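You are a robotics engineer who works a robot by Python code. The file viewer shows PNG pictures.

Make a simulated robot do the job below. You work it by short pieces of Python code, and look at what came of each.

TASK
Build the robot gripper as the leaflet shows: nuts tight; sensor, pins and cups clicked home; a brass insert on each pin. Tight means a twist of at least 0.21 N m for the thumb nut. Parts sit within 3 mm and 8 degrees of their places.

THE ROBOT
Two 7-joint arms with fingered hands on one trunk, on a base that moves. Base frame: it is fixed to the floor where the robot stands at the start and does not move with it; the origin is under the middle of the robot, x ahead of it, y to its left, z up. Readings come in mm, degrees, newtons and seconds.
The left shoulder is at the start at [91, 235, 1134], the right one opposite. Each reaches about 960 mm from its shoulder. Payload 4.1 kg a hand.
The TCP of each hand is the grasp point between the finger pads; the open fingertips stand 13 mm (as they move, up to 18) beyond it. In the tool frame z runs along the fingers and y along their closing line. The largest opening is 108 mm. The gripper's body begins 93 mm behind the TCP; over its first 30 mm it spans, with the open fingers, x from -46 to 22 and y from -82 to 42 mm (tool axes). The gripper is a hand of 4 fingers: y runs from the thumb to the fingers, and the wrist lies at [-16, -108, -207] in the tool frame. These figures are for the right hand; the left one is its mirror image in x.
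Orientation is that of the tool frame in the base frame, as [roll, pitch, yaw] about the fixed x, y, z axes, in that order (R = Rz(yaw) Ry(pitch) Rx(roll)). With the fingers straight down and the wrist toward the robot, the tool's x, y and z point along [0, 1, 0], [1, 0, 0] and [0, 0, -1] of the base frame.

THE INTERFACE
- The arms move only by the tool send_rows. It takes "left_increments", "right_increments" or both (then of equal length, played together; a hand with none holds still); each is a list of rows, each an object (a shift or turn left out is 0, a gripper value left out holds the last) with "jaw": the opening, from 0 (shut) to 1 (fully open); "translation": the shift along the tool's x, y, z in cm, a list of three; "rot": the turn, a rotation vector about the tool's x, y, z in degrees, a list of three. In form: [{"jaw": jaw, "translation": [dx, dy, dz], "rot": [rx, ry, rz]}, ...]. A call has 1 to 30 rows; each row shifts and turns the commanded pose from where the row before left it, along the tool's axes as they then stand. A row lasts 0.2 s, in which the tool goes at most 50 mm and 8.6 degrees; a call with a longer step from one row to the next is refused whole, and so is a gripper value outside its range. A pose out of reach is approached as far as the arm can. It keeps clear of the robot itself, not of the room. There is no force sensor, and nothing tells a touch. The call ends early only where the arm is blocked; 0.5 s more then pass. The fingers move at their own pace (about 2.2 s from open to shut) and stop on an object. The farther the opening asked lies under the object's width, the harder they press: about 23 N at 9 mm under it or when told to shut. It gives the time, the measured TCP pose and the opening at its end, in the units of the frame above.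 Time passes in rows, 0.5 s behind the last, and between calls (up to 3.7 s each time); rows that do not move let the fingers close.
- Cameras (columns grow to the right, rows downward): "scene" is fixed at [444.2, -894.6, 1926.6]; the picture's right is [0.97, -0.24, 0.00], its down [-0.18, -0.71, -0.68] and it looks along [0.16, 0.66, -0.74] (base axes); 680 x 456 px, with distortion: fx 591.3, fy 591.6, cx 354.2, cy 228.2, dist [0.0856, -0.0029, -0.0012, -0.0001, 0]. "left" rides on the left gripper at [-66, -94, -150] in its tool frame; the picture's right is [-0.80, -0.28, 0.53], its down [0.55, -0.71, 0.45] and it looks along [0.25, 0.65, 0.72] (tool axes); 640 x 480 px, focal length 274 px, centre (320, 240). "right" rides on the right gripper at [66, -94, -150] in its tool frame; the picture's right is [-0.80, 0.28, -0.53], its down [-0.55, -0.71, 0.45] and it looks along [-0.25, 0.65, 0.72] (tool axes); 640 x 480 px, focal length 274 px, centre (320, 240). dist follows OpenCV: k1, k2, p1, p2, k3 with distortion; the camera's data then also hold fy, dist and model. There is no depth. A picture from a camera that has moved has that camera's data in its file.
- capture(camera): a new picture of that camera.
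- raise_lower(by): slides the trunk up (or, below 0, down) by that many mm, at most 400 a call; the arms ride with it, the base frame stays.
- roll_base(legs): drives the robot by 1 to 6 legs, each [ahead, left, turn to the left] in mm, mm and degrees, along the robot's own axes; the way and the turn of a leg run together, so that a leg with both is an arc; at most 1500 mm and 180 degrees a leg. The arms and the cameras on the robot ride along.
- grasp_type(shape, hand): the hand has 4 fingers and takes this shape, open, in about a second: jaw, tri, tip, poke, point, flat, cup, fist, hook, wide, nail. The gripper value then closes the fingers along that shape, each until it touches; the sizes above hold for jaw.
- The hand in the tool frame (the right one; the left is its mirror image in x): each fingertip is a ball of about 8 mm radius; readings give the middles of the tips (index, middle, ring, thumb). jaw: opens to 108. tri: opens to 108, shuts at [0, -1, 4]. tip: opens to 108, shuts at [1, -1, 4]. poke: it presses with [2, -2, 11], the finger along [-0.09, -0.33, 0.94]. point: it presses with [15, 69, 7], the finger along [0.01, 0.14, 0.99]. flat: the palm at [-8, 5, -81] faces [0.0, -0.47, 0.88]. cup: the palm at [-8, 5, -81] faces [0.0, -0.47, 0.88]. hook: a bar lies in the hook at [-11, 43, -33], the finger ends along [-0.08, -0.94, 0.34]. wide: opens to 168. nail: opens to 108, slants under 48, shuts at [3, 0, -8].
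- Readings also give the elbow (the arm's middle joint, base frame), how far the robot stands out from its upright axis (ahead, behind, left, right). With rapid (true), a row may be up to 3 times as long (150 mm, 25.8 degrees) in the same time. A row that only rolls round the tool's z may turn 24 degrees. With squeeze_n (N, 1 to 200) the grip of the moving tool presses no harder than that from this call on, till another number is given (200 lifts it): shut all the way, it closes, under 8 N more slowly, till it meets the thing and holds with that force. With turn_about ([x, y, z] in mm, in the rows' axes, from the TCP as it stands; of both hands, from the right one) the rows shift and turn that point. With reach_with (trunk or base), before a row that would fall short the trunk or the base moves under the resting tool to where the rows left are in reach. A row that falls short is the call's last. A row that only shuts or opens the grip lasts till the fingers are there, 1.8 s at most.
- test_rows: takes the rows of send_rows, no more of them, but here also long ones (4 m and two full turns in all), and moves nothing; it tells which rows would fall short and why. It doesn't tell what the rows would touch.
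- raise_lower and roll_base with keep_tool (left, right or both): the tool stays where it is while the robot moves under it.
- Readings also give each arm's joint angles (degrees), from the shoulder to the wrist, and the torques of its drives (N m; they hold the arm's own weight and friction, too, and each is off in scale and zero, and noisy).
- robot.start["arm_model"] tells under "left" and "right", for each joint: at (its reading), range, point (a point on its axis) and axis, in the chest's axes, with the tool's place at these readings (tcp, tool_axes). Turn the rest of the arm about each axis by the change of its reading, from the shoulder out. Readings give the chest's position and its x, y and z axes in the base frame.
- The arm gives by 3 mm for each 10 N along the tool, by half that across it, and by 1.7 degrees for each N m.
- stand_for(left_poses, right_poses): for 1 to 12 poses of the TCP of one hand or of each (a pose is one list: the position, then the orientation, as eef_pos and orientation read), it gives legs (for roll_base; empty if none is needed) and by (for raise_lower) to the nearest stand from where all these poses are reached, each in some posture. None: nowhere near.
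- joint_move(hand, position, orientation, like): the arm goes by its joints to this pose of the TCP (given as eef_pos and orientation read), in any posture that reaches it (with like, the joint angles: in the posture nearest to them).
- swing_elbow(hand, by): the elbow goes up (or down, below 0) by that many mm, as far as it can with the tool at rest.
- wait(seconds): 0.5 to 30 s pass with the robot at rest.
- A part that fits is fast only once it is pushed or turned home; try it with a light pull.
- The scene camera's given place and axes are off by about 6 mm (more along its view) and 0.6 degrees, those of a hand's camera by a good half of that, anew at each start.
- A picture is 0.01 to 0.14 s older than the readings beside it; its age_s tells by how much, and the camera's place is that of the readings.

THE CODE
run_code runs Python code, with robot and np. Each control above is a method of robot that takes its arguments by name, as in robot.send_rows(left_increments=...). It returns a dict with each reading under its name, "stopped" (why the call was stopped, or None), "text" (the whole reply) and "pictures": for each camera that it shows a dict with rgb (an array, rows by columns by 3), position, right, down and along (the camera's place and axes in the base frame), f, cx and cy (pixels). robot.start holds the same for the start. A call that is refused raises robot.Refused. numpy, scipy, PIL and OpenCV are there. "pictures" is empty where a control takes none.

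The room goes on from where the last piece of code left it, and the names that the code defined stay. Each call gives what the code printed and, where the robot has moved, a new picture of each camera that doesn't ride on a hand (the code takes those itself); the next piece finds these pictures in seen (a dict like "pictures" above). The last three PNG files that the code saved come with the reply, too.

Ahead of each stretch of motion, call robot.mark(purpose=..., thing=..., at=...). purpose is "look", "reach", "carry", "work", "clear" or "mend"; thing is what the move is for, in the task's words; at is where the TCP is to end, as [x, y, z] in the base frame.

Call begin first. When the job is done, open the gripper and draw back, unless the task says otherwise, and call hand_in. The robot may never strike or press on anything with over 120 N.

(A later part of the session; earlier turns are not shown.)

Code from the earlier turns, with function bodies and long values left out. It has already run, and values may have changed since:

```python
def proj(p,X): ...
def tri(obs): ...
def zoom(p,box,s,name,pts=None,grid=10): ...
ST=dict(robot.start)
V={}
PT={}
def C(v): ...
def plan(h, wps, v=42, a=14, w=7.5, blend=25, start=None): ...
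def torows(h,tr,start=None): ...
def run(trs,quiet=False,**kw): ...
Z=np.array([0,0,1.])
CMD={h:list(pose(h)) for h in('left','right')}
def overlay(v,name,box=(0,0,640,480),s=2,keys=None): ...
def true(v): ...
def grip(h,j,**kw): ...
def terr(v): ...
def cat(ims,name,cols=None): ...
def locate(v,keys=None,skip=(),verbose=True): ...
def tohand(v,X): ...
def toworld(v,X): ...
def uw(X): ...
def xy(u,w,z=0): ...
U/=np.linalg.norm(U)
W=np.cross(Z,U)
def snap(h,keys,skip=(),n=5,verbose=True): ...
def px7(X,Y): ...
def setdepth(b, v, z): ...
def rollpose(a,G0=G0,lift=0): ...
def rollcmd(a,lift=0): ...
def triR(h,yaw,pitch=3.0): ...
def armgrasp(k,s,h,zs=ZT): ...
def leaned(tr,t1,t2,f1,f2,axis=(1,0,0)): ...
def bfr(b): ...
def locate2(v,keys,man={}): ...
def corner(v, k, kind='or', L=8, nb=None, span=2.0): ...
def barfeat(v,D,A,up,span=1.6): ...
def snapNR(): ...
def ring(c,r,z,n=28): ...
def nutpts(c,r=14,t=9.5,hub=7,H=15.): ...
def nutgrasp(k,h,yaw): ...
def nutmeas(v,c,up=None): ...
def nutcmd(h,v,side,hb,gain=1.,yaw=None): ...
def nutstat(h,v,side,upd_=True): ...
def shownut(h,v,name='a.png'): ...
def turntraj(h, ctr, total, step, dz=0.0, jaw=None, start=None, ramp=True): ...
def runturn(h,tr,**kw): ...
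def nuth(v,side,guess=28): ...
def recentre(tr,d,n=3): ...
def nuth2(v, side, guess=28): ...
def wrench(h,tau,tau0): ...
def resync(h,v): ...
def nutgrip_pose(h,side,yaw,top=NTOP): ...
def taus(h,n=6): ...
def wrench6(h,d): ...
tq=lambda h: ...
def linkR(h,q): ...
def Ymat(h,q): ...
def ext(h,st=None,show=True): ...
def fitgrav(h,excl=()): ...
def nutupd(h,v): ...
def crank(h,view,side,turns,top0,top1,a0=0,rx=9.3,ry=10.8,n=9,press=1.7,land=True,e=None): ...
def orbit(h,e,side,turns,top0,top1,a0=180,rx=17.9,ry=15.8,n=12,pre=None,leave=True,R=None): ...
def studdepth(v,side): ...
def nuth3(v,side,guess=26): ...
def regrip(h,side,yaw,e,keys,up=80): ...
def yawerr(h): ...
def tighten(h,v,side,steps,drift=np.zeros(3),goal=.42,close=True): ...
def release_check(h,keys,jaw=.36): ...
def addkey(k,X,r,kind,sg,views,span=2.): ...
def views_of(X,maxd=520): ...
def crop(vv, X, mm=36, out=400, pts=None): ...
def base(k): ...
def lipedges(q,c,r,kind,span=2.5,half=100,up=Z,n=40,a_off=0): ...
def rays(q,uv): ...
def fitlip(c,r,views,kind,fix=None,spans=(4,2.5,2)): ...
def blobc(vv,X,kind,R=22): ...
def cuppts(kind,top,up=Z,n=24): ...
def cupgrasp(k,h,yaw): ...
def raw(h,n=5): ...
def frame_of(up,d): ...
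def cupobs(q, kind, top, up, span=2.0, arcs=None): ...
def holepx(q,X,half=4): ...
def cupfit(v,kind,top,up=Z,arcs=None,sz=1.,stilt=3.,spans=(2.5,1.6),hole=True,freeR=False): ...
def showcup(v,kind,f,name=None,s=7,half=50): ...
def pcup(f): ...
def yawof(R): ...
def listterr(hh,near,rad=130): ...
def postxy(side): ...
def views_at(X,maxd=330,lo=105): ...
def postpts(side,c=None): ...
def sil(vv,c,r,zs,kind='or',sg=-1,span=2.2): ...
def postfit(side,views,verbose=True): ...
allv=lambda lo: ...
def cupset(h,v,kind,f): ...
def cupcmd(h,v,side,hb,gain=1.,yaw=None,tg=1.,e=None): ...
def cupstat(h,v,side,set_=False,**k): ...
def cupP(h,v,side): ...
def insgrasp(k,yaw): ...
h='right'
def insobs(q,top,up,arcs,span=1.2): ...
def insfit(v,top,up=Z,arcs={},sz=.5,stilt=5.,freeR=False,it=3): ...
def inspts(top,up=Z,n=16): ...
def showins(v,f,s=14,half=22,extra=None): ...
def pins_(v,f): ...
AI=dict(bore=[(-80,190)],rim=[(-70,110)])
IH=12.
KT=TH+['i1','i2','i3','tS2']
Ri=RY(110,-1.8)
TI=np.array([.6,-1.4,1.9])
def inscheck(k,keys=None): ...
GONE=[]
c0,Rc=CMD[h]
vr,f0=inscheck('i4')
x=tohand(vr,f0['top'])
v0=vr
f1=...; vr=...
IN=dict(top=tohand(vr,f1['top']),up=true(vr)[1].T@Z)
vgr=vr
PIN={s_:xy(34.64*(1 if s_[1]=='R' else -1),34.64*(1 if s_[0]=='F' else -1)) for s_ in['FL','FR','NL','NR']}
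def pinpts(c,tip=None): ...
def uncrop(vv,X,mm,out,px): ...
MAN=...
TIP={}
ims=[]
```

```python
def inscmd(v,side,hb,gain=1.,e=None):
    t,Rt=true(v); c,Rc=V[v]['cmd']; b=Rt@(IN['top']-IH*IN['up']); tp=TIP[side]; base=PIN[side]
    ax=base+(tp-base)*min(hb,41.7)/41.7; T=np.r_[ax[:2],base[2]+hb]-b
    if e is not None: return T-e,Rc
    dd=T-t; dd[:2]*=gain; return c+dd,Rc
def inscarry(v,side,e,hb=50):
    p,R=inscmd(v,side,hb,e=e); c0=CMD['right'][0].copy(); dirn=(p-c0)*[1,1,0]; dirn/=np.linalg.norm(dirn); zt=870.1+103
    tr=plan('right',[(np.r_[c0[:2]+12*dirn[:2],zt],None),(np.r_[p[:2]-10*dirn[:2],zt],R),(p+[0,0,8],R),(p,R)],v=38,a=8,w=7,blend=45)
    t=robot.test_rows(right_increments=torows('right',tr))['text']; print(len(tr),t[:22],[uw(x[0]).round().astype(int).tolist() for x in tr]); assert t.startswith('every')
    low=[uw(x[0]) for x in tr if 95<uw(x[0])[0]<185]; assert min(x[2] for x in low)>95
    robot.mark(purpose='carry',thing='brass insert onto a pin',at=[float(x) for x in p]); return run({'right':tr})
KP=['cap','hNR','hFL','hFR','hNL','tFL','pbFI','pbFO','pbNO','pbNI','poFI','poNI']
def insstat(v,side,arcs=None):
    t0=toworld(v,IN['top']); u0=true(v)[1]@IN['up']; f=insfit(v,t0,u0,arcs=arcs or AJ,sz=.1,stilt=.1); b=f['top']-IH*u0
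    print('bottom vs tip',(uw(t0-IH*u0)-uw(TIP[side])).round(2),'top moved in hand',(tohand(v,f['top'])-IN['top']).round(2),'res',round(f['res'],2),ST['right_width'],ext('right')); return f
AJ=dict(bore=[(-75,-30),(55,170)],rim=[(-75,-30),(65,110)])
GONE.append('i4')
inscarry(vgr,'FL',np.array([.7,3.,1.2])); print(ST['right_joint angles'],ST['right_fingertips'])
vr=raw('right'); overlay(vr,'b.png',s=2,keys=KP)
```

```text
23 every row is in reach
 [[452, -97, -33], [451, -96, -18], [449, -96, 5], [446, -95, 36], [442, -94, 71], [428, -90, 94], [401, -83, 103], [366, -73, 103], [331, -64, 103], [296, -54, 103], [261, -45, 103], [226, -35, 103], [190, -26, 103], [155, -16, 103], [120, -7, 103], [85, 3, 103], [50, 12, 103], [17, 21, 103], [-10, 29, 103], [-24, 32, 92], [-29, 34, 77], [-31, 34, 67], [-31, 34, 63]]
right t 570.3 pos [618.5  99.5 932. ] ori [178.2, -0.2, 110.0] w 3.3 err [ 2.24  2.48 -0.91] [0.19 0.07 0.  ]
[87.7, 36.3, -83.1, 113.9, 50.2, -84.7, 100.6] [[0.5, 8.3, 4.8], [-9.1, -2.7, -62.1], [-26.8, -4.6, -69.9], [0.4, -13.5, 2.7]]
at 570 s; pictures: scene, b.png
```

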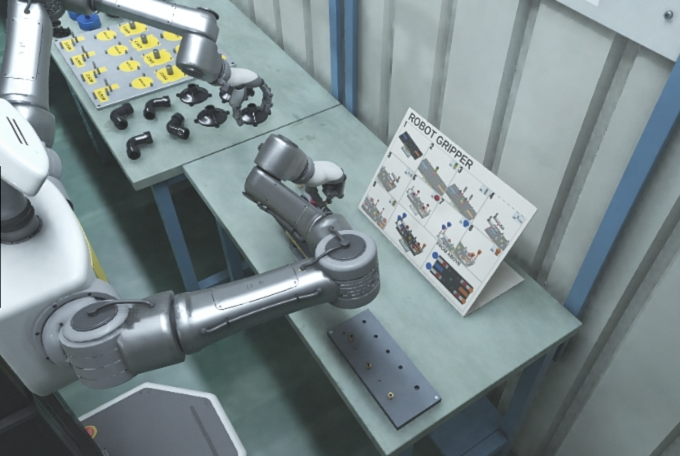

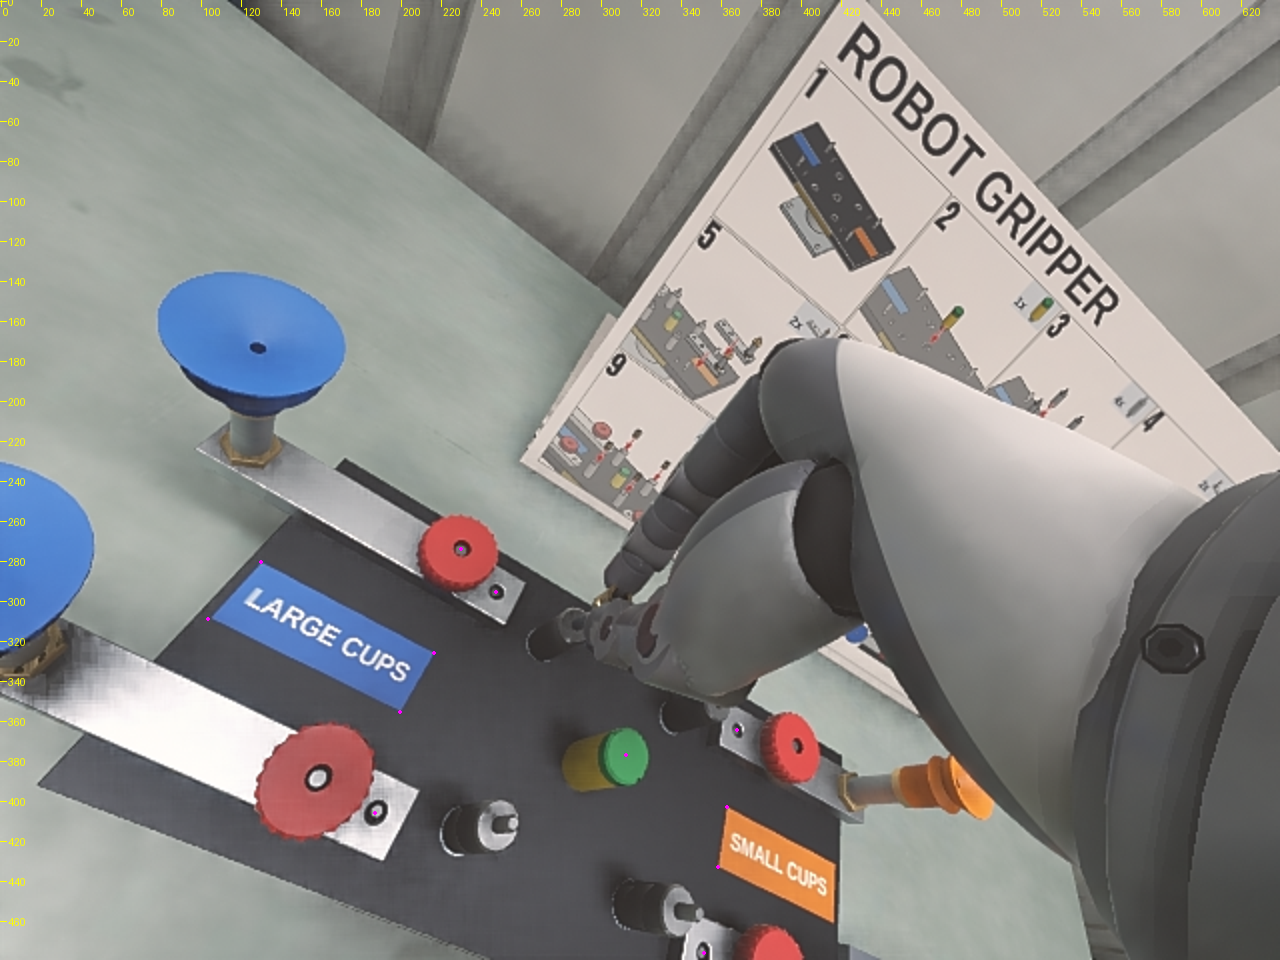

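```python
locate(vr,KP); f=insstat(vr,'FL')
def showpair(v,side,f,vg=None):
    vg=vg or vgr; P=np.r_[inspts(toworld(v,IN['top']),true(v)[1]@IN['up']),pinpts(PIN[side],TIP[side])]
    cat([zoom(C(vg),(275,280,325,325),13,None,proj(C(vg),inspts(toworld(vg,IN['top']),true(vg)[1]@IN['up']))),zoom(C(v),(275,280,325,325),13,None,proj(C(v),P))],'a.png')
showpair(vr,'FL',f)
```

```text
R246 located (11, 0.17) ['cap', 'hFL', 'hNL', 'hFR', 'tFL', 'poFI', 'poNI', 'pbFI', 'pbFO', 'pbNO', 'pbNI'] true-cmd [2.53 2.68 0.13] [0.   0.13 0.05]
bottom vs tip [0.9  1.64 7.21] top moved in hand [0.19 0.12 0.01] res 0.09 3.3 [ 0.   -0.63 -0.27  0.05]
at 570 s; pictures: a.png
```

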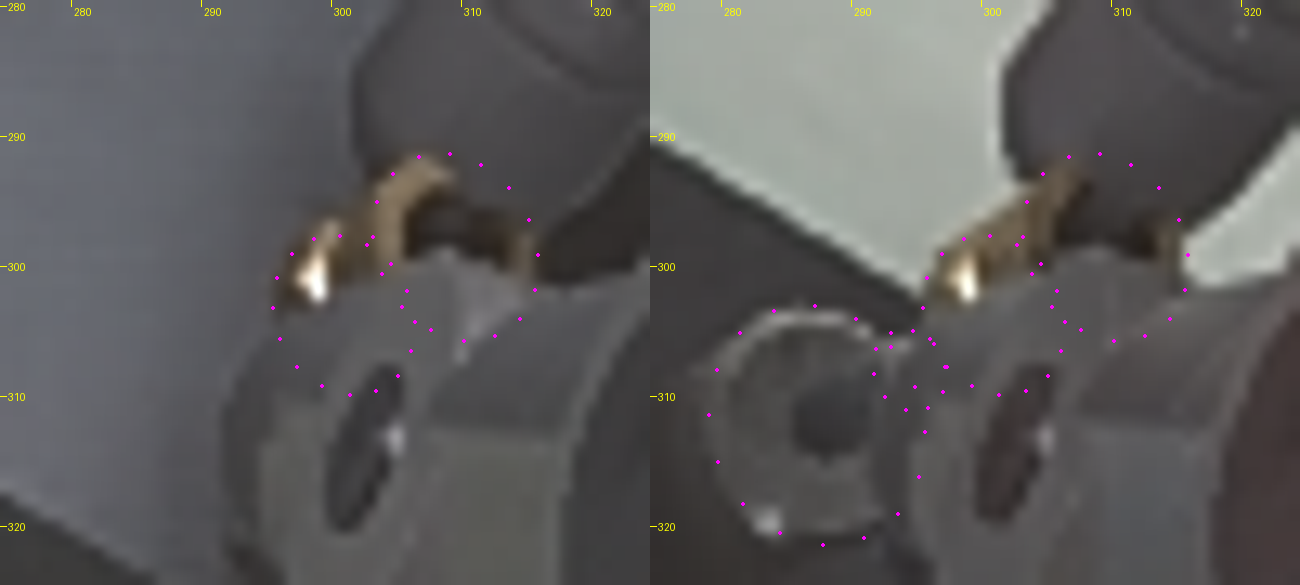

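```python
c,Rn=inscmd(vr,'FL',43.8,gain=.9); c0=CMD['right'][0]
run({'right':[(np.r_[c[:2],c0[2]-1.5],Rn,0.),(np.r_[c[:2],c[2]+1],Rn,0.),(c,Rn,0.)]})
vr=snap('right',KP); f=insstat(vr,'FL'); showpair(vr,'FL',f)
```

```text
right t 571.4 pos [615.9  98.3 927.7] ori [178.3, -0.2, 110.0] w 3.0 err [ 1.31  1.03 -0.09] [0.15 0.16 0.  ]
R247 located (11, 0.17) ['cap', 'hFL', 'hNL', 'hFR', 'tFL', 'poFI', 'poNI', 'pbFI', 'pbFO', 'pbNO', 'pbNI'] true-cmd [ 1.91  2.19 -0.07] [0.01 0.17 0.01]
bottom vs tip [ 0.32 -0.6   1.88] top moved in hand [0.24 0.36 0.02] res 0.08 3.0 [-0.15  0.82 -0.32  0.02]
at 571 s; pictures: scene, a.png
```

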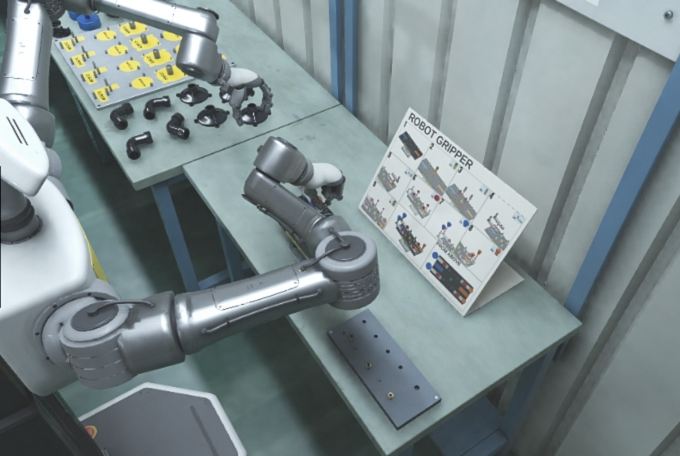

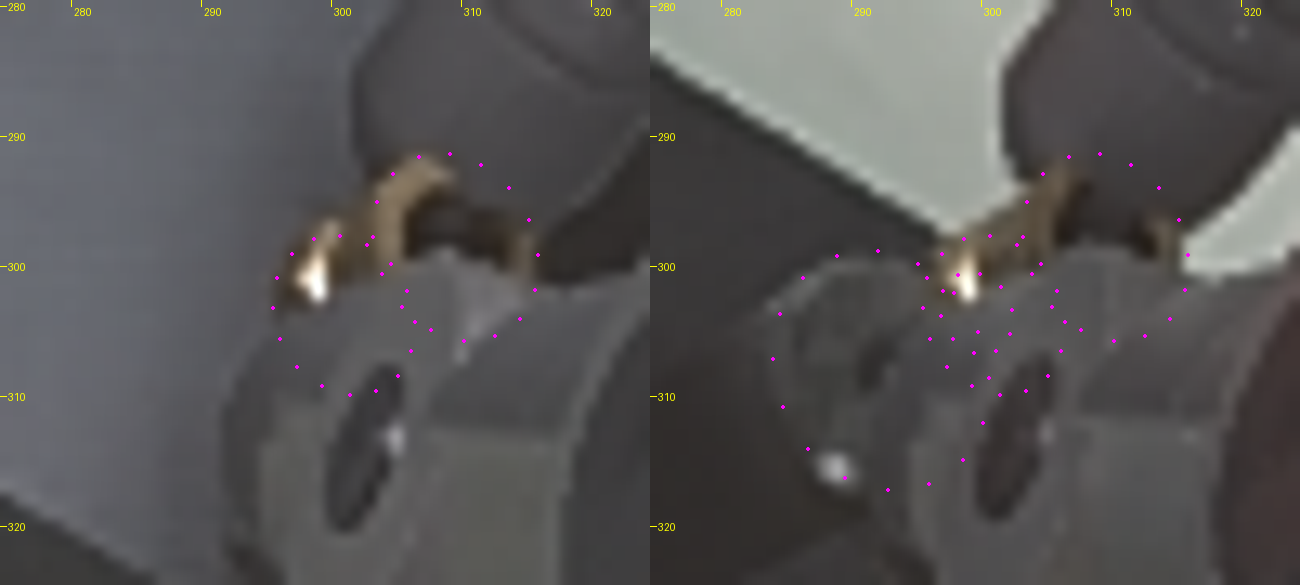

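```python
c0,Rn=CMD['right']; d=.25*W-.1*U
run({'right':[(c0+d+[0,0,-z],Rn,0.) for z in (1.5,3.8,6)]})
vr=snap('right',KP); f=insstat(vr,'FL'); showpair(vr,'FL',f)
```

```text
right t 572.5 pos [616.5  98.9 923. ] ori [178.2, -0.1, 110.0] w 2.9 err [1.71 1.45 1.21] [0.09 0.03 0.  ]
R248 located (11, 0.18) ['cap', 'hFL', 'hNL', 'hFR', 'tFL', 'poFI', 'poNI', 'pbFI', 'pbFO', 'pbNO', 'pbNI'] true-cmd [1.34 2.35 0.29] [0.03 0.12 0.06]
bottom vs tip [-0.12 -0.81 -3.76] top moved in hand [0.18 0.16 0.01] res 0.06 2.9 [-0.32  1.06 -1.23 -0.01]
at 572 s; pictures: scene, a.png
```

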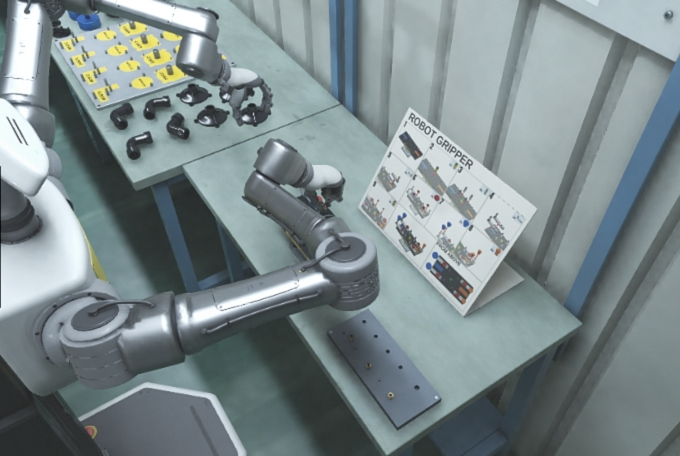

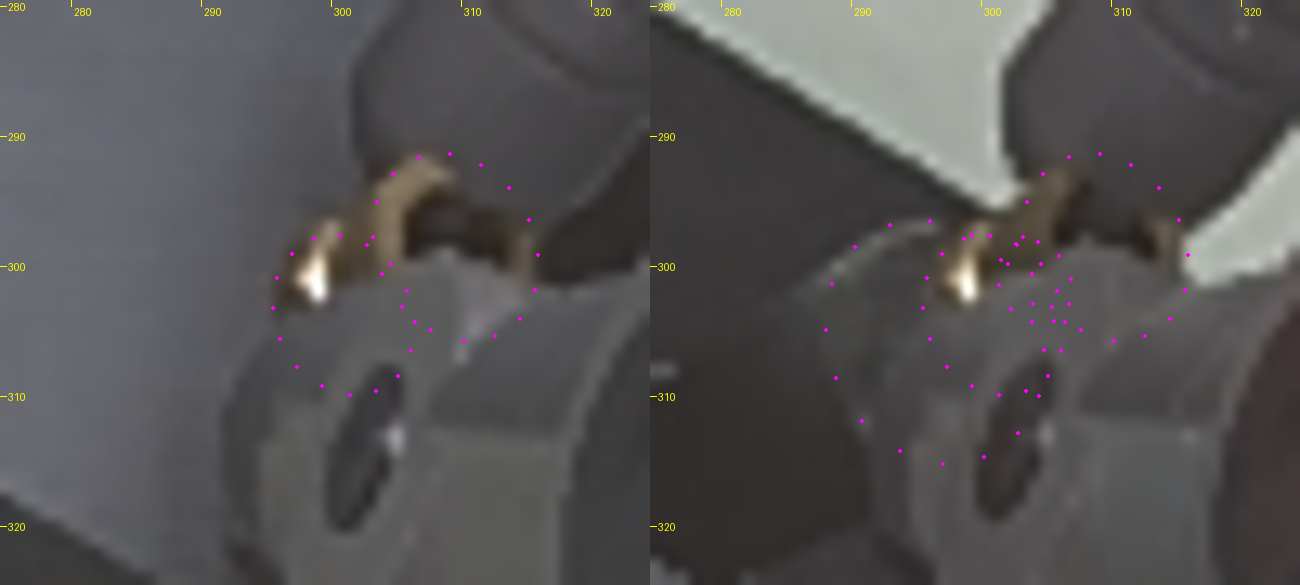

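```python
c0,Rn=CMD['right']; d=.55*W
run({'right':[(c0+d+[0,0,-z],Rn,0.) for z in (2.4,4.8,6.3)]},quiet=True)
robot.mark(purpose='clear',thing='brass insert on the far-left pin',at=[float(x) for x in CMD['right'][0]])
grip('right',.26)
vr=snap('right',KP)
def seated(v,side):
    c=PIN[side]+(TIP[side]-PIN[side])*42.6/41.7; f=insfit(v,c,arcs=dict(bore=[(0,350)],rim=[(-90,110)]),sz=.01,stilt=.1); print(side,'insert top vs nominal',(uw(f['top'])-uw(c)).round(2),f['R'],round(f['res'],2)); return f
f=seated(vr,'FL'); showins(vr,f,half=26,extra=pinpts(PIN['FL'],TIP['FL'])).save('a.png')
```

```text
grip 25.4 [[-0.5, 22.2, 4.7], [-10.3, -4.0, -51.1], [-27.0, -7.8, -59.7], [-0.7, -22.4, 2.5]]
R249 located (11, 0.19) ['cap', 'hFL', 'hNL', 'hFR', 'tFL', 'poFI', 'poNI', 'pbFI', 'pbFO', 'pbNO', 'pbNI'] true-cmd [1.38 3.72 0.04] [-0.02  0.21  0.03]
FL insert top vs nominal [-1.14  0.61  0.  ] [3.18 5.02 4.45] 0.05
at 575 s; pictures: scene, a.png
```

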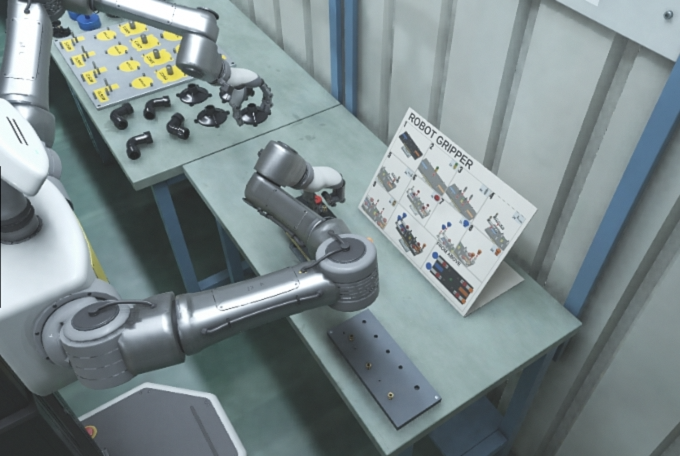

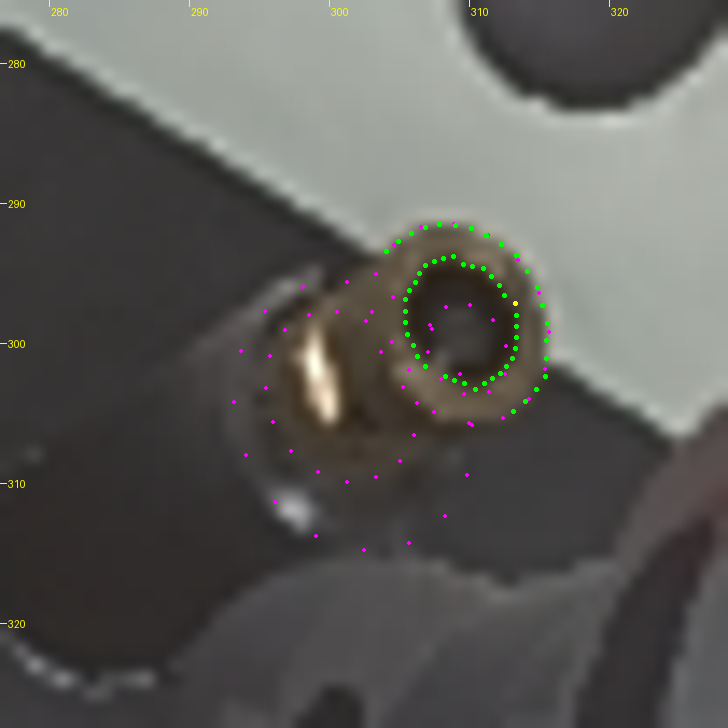

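```python
def insreach(k,e=np.array([.8,3.,1.]),hov=16):
    G=PT[k]-Ri@TI; c0=CMD['right'][0].copy(); p=G-e+[0,0,hov]; dirn=(p-c0)*[1,1,0]; dirn/=np.linalg.norm(dirn); zt=870.1+103
    tr=plan('right',[(np.r_[c0[:2]+4*dirn[:2],zt],None,.26),(np.r_[p[:2]-12*dirn[:2],zt],Ri),(p+[0,0,12],Ri),(p,Ri)],v=40,a=10,w=7,blend=42)
    t=robot.test_rows(right_increments=torows('right',tr))['text']; print(len(tr),t[:22],[uw(x[0]).round().astype(int).tolist() for x in tr]); assert t.startswith('every')
    low=[uw(x[0]) for x in tr if 95<uw(x[0])[0]<175]; assert min(x[2] for x in low)>95
    robot.mark(purpose='reach',thing='brass insert',at=[float(x) for x in G]); return run({'right':tr})
def insdown(v,k):
    c=PT[k]-Ri@TI-terr(v); c0=CMD['right'][0]; hh=c0[2]-c[2]
    run({'right':[(np.r_[c[:2],c[2]+hh*a],Ri,.26) for a in (.72,.38,.12,0)]},quiet=True)
insreach('i3'); vr,f0=inscheck('i3'); print(ST['right_joint angles'])
insdown(vr,'i3'); vr,f0=inscheck('i3'); showins(vr,f0,half=28).save('a.png')
```

```text
20 every row is in reach
 [[-31, 33, 55], [-30, 33, 75], [-21, 30, 96], [11, 21, 103], [49, 11, 103], [87, 0, 103], [125, -10, 103], [163, -21, 103], [201, -32, 103], [239, -42, 103], [276, -53, 103], [314, -63, 103], [352, -74, 103], [386, -84, 99], [405, -89, 77], [411, -90, 42], [413, -91, 14], [416, -92, -7], [416, -92, -20], [416, -92, -25]]
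right t 580.4 pos [ 652.6 -363.3  845.6] ori [178.3, -0.3, 110.0] w 25.4 err [1.67 2.92 0.49] [0.25 0.2  0.  ]
R250 top [413.04 -91.51 -41.92] tilt [-0.  0.] R [3.12 5.01 4.45] res 0.07 in hand [ 1.53 -2.38 17.17] [ 1.49 -2.73 29.16]
terr [1.66 2.21 0.28] tips over tray [25.1 26. ] [[-0.5, 22.2, 4.7], [-0.7, -22.4, 2.5]] [-0.6   0.59  0.47  0.15]
[52.1, 101.8, -85.8, 134.2, 25.8, -38.8, 84.0]
R251 top [413.01 -91.54 -41.92] tilt [ 0. -0.] R [3.15 5.07 4.45] res 0.04 in hand [ 0.59 -0.94  2.34] [ 0.56 -1.29 14.34]
terr [1.18 2.08 0.7 ] tips over tray [10.3 11.2] [[-0.5, 22.2, 4.7], [-0.7, -22.4, 2.5]] [-0.21  0.86  0.45  0.07]
at 582 s; pictures: scene, a.png
```

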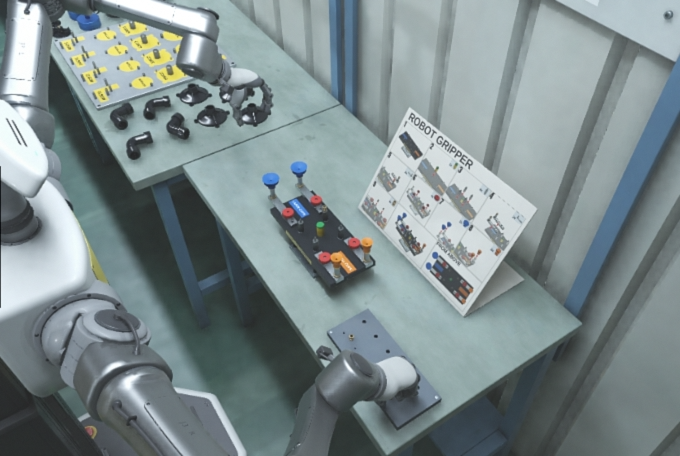

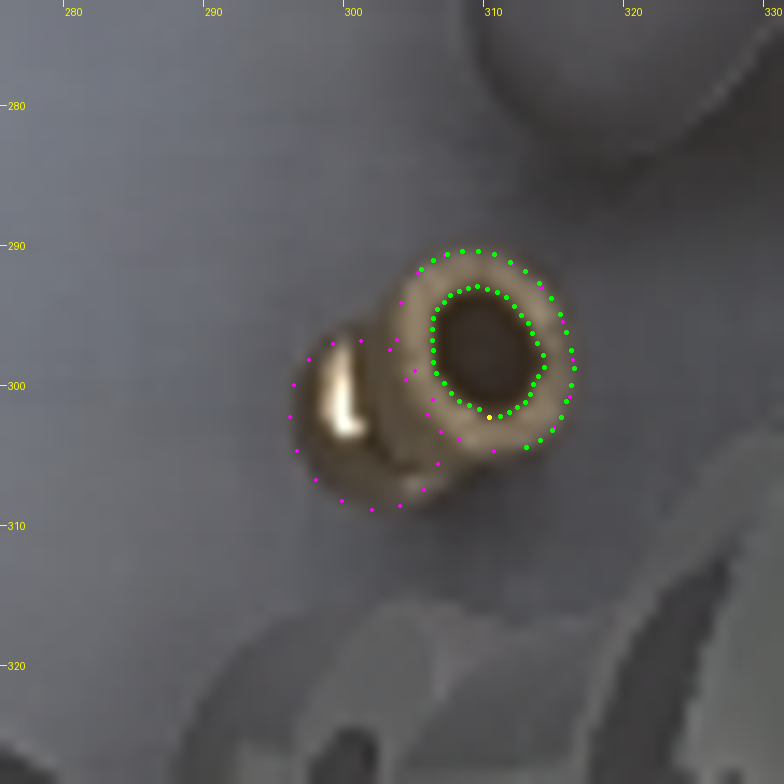

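```python
def inspinch(k,f0,v0):
    global IN,vgr
    grip('right',0.,squeeze_n=5); GONE.append(k)
    v=snap('right',[x for x in KT if x not in GONE],verbose=False); f1=insfit(v,f0['top']-1.*W,arcs=AJ,sz=.15,stilt=.1); pins_(v,f1)
    cat([showins(v0,f0),showins(v,f1)],'a.png'); IN=dict(top=tohand(v,f1['top']),up=true(v)[1].T@Z); vgr=v; return v,f1
vr,f1=inspinch('i3',f0,vr)
```

```text
grip 5.8 [[0.9, 8.0, 3.7], [-8.9, -2.5, -56.0], [-26.6, -6.7, -65.2], [-0.6, -13.2, 3.5]]
R252 top [412.78 -92.47 -41.92] tilt [-0.  0.] R [3.15 5.06 4.45] res 0.07 in hand [ 0.81 -1.96  2.5 ] [ 0.79 -2.32 14.49]
at 583 s; pictures: scene, a.png
```

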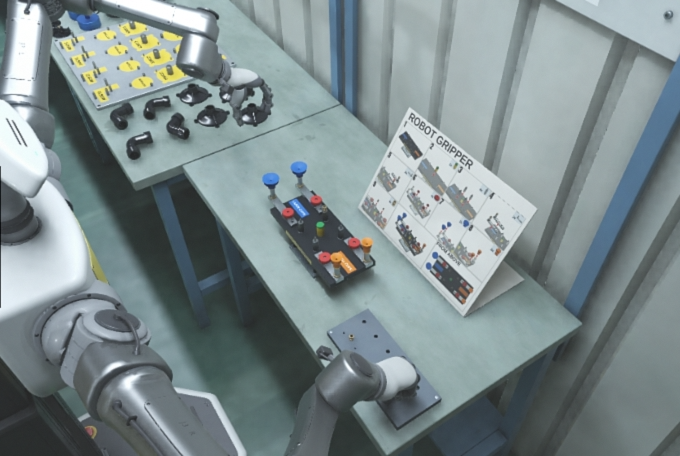

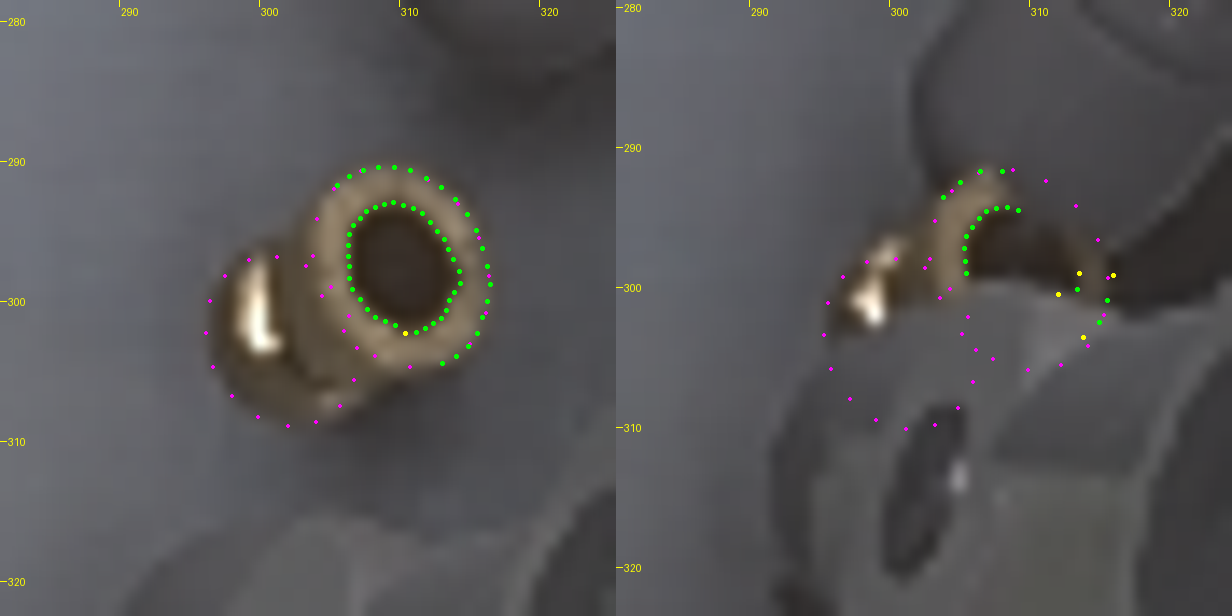

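```python
inscarry(vgr,'FR',np.array([1.7,2.5,.2]),hb=48); print(ST['right_fingertips'])
KPF=['cap','hFL','hNL','hNR','tFL','pbFI','pbFO','pbNO','pbNI','poNI']
vr=snap('right',KPF); f=insstat(vr,'FR'); showpair(vr,'FR',f); overlay(vr,'b.png',s=1,keys=KPF)
```

```text
20 every row is in reach
 [[415, -92, -33], [413, -92, -17], [411, -91, 6], [409, -90, 37], [405, -89, 72], [390, -84, 95], [362, -75, 103], [327, -63, 103], [292, -51, 103], [258, -39, 103], [223, -27, 103], [188, -16, 103], [153, -4, 103], [118, 8, 103], [85, 19, 103], [58, 28, 103], [44, 33, 92], [40, 35, 76], [38, 35, 66], [38, 35, 62]]
right t 588.3 pos [642.9  34.3 931.6] ori [178.2, -0.2, 110.0] w 7.0 err [ 2.05  1.52 -0.83] [0.19 0.07 0.  ]
[[0.6, 6.2, 4.4], [-9.1, -2.3, -61.0], [-27.3, -5.6, -68.7], [-0.6, -13.2, 3.5]]
R253 located (9, 0.12) ['cap', 'hFL', 'hNL', 'hNR', 'tFL', 'poNI', 'pbFI', 'pbFO', 'pbNI'] true-cmd [ 2.41  3.66 -0.18] [0.05 0.23 0.03]
bottom vs tip [-0.85  1.04  6.17] top moved in hand [-0.1  -0.15 -0.01] res 0.07 7.0 [ 0.69 -0.07 -0.23 -0.09]
at 588 s; pictures: scene, a.png, b.png
```

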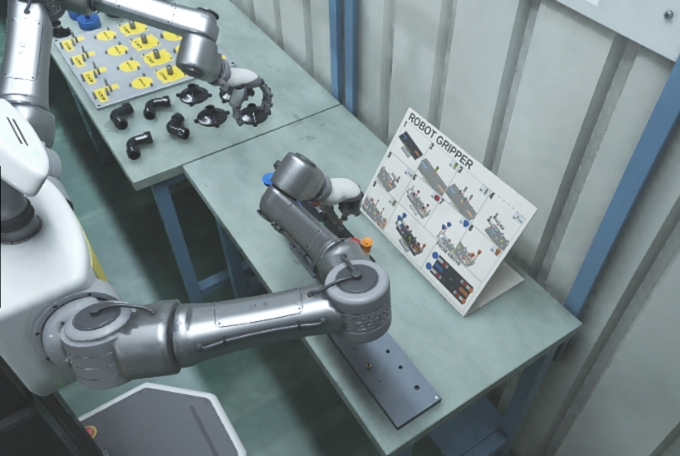

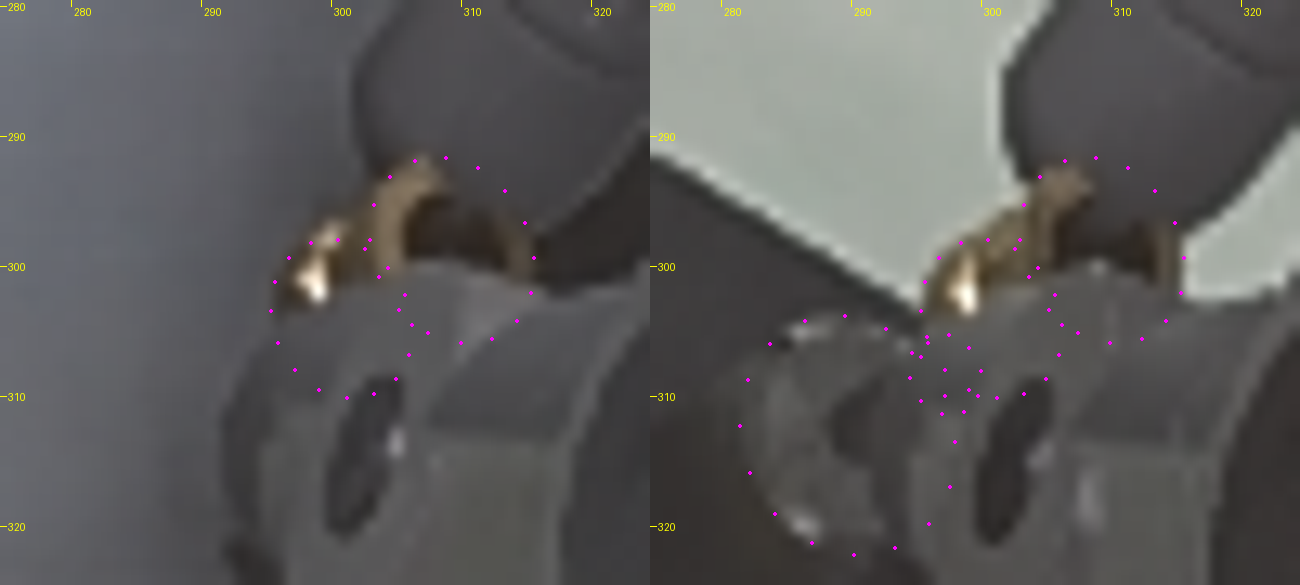

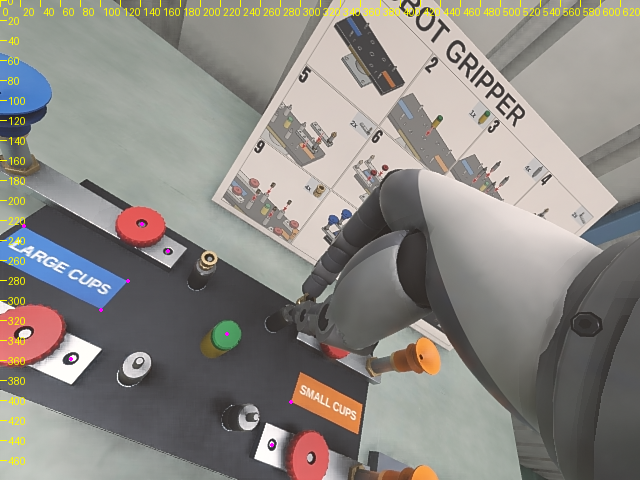

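```python
def insenter(v,side,keys):
    c,Rn=inscmd(v,side,43.6,gain=.8); c0=CMD['right'][0]
    run({'right':[(np.r_[c[:2],c0[2]-1.5],Rn,0.),(c+[0,0,.6],Rn,0.),(c,Rn,0.)]},quiet=True)
    v=snap('right',keys); f=insstat(v,side); showpair(v,side,f)
    mv=tohand(v,f['top'])-IN['top']; b=toworld(v,IN['top']+mv*.6-IH*IN['up']); e=(TIP[side]-b)*[1,1,0]
    if np.linalg.norm(e)>1.1 or np.linalg.norm(mv)>.7 or b[2]-TIP[side][2]<.3: print('NOT entering',uw(b)-uw(TIP[side])); return v,False
    c0,Rn=CMD['right']; dz=b[2]-TIP[side][2]+4
    run({'right':[(c0+.8*e+[0,0,-dz*a],Rn,0.) for a in (.22,.62,1)]},quiet=True)
    v=snap('right',keys); f=insstat(v,side); showpair(v,side,f); return v,True
vr,ok=insenter(vr,'FR',KPF)
```

```text
R254 located (9, 0.15) ['cap', 'hFL', 'hNL', 'hNR', 'tFL', 'poNI', 'pbFI', 'pbFO', 'pbNI'] true-cmd [ 1.91  2.86 -0.38] [0.02 0.28 0.02]
bottom vs tip [ 0.42 -0.55  1.94] top moved in hand [-0.09 -0.16 -0.01] res 0.06 7.0 [ 0.08 -0.84  0.13  0.09]
R255 located (9, 0.1) ['cap', 'hFL', 'hNL', 'hNR', 'tFL', 'poNI', 'pbFI', 'pbFO', 'pbNI'] true-cmd [ 1.76  2.58 -0.57] [0.05 0.18 0.05]
bottom vs tip [ 0.25 -0.24 -4.19] top moved in hand [-0.07 -0.11 -0.  ] res 0.08 7.0 [ 0.03 -0.27 -0.36  0.11]
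at 590 s; pictures: scene, a.png
```

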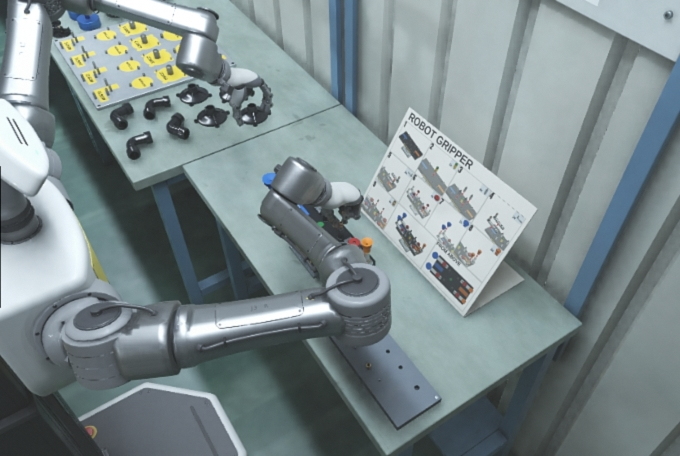

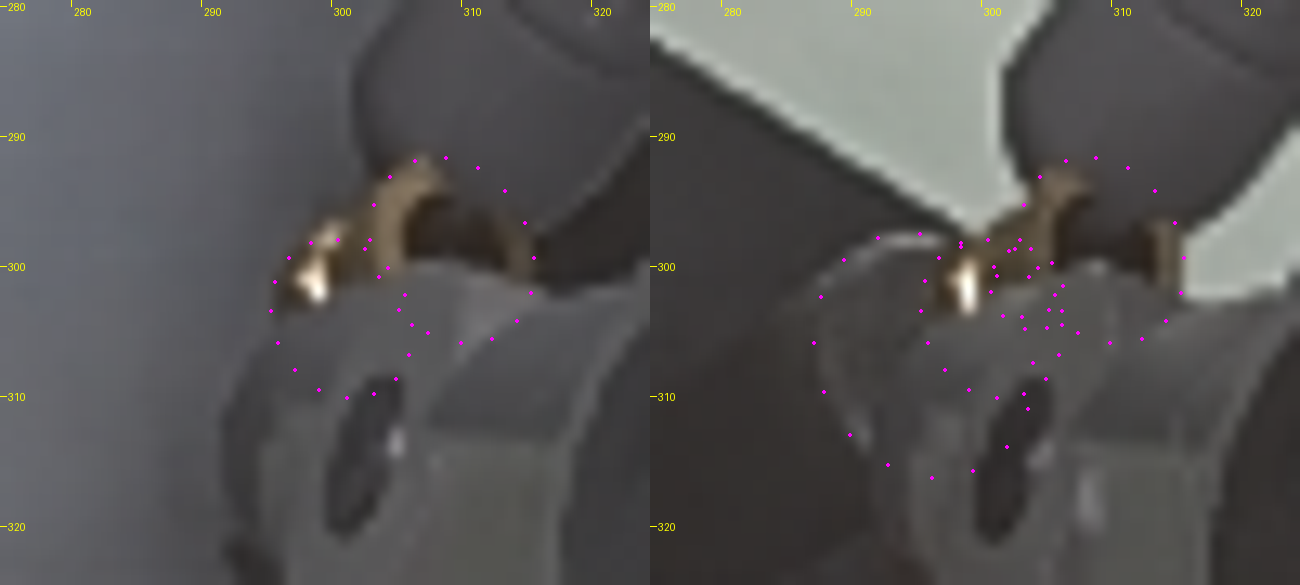

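```python
def insfinish(v,side,keys):
    b=toworld(v,IN['top']-IH*IN['up']); ax=PIN[side]+(TIP[side]-PIN[side])*.87; e=(ax-b)*[1,1,0]; dz=b[2]-(PIN[side][2]+31.6); c0,Rn=CMD['right']
    run({'right':[(c0+.7*e+[0,0,-dz*a],Rn,0.) for a in (.4,.78,1)]},quiet=True)
    robot.mark(purpose='clear',thing='brass insert on its pin',at=[float(x) for x in CMD['right'][0]])
    grip('right',.26); v=snap('right',keys); f=seated(v,side); showins(v,f,half=26,extra=pinpts(PIN[side],TIP[side])).save('a.png'); return v,f
vr,f=insfinish(vr,'FR',KPF)
```

```text
grip 28.6 [[-0.5, 22.1, 5.1], [-8.9, -6.3, -52.9], [-26.9, -7.0, -59.9], [-0.5, -23.5, 2.7]]
R256 located (8, 0.18) ['cap', 'hFL', 'hNL', 'hNR', 'tFL', 'poNI', 'pbFI', 'pbNI'] true-cmd [ 1.87  2.31 -0.37] [-0.01  0.21  0.03]
FR insert top vs nominal [ 0.63 -0.64 -0.  ] [3.16 4.97 4.45] 0.07
at 593 s; pictures: scene, a.png
```

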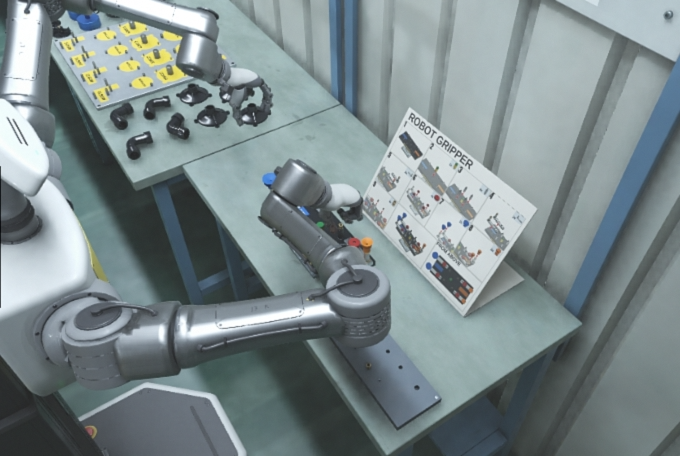

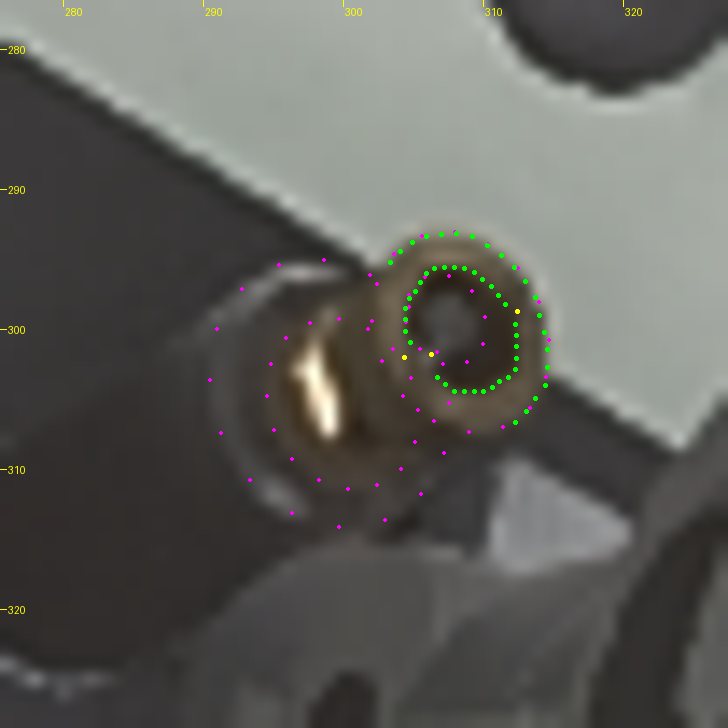

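```python
TI=np.array([.7,-1.4,1.8])
insreach('i2',e=np.array([1.3,2.3,.5])); vr,f0=inscheck('i2'); print(ST['right_joint angles'])
insdown(vr,'i2'); vr,f0=inscheck('i2'); showins(vr,f0,half=28).save('a.png')
```

```text
17 every row is in reach
 [[39, 35, 56], [40, 34, 75], [48, 31, 96], [76, 19, 103], [110, 4, 103], [145, -10, 103], [179, -25, 103], [214, -39, 103], [248, -54, 103], [283, -68, 103], [312, -81, 96], [327, -87, 73], [331, -89, 40], [334, -90, 12], [336, -91, -7], [336, -91, -20], [336, -91, -25]]
right t 598.2 pos [ 627.2 -289.   845.8] ori [178.2, -0.2, 110.0] w 28.9 err [2.57 1.98 0.29] [0.19 0.07 0.  ]
R257 top [334.12 -90.15 -41.92] tilt [-0.  0.] R [3.14 5.05 4.45] res 0.05 in hand [-0.53 -2.5  18.23] [-0.56 -2.86 30.22]
terr [1.57 3.54 0.95] tips over tray [25.8 26.9] [[-0.5, 22.1, 5.1], [-0.5, -23.5, 2.7]] [-0.03 -0.36  0.16  0.05]
[10.2, 62.8, -19.8, 140.2, 34.0, -82.5, 55.3]
R258 top [334.   -90.23 -41.92] tilt [ 0. -0.] R [3.17 5.06 4.45] res 0.04 in hand [ 1.12 -0.92  1.81] [ 1.08 -1.26 13.81]
terr [1.15 3.07 0.94] tips over tray [ 9.3 10.4] [[-0.5, 22.1, 5.1], [-0.5, -23.5, 2.7]] [-0.13  0.05 -2.09  0.05]
at 599 s; pictures: scene, a.png
```

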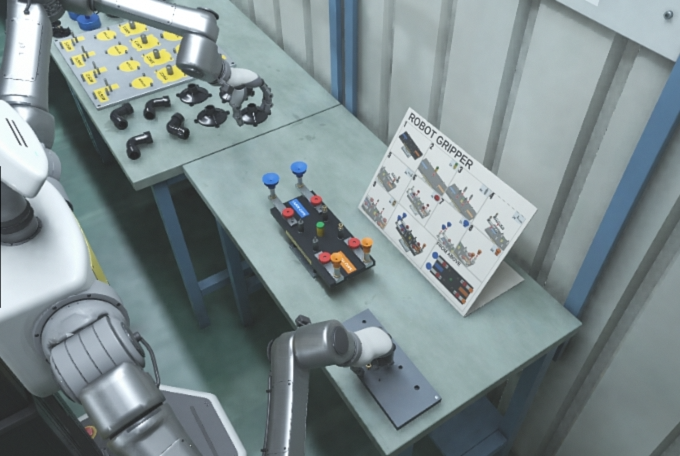

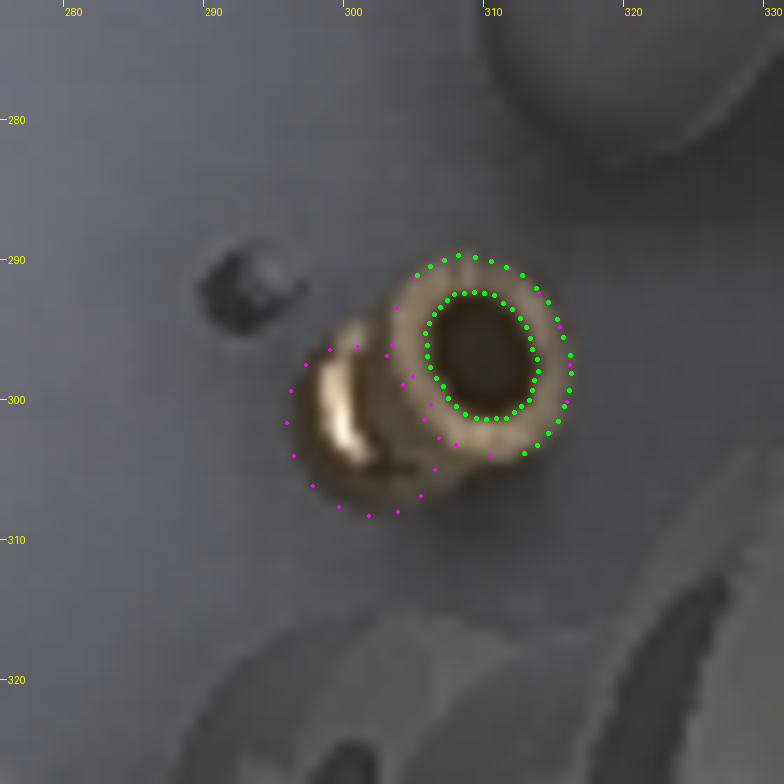

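```python
c0,Rc=CMD['right']; run({'right':[(c0+Rc@[.55,.2,0]+[0,0,.4],Rc,.26)]},quiet=True)
vr,f0=inscheck('i2'); x=tohand(vr,f0['top'])
if abs(x[0]-.55)<.5 and 1.85<x[2]<2.7: vr,f1=inspinch('i2',f0,vr)
```

```text
R259 top [334.   -90.15 -41.92] tilt [-0. -0.] R [3.18 5.06 4.45] res 0.05 in hand [ 0.74 -0.82  1.73] [ 0.72 -1.16 13.73]
terr [1.01 2.83 0.46] tips over tray [ 9.2 10.4] [[-0.5, 22.1, 5.1], [-0.5, -23.5, 2.7]] [-0.2  -0.85  0.64  0.1 ]
at 600 s; pictures: scene
```

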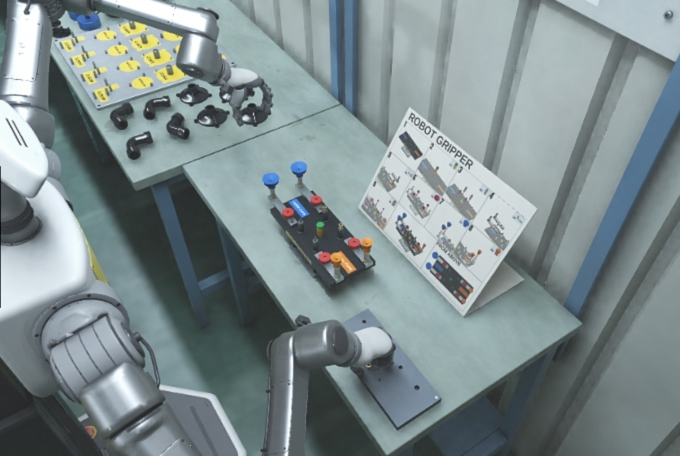

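```python
c0,Rc=CMD['right']; run({'right':[(c0+[0,0,.5],Rc,.26)]},quiet=True)
vr,f0=inscheck('i2'); x=tohand(vr,f0['top'])
if abs(x[0]-.6)<.5 and 1.8<x[2]<2.8: vr,f1=inspinch('i2',f0,vr)
```

```text
R260 top [334.04 -90.18 -41.92] tilt [-0. -0.] R [3.16 5.05 4.45] res 0.05 in hand [ 0.6  -0.75  1.94] [ 0.57 -1.08 13.94]
terr [0.87 2.88 0.16] tips over tray [ 9.4 10.6] [[-0.5, 22.1, 5.1], [-0.5, -23.5, 2.7]] [-0.05  0.79 -1.01  0.05]
grip 2.3 [[2.1, 11.0, 4.3], [-9.0, -3.8, -55.3], [-27.1, -7.1, -64.6], [0.6, -9.7, 3.8]]
R261 top [331.82 -90.74 -41.92] tilt [-0. -0.] R [3.13 5.05 4.45] res 0.14 in hand [ 2.93 -2.    1.72] [ 2.92 -2.35 13.72]
at 602 s; pictures: scene, a.png
```

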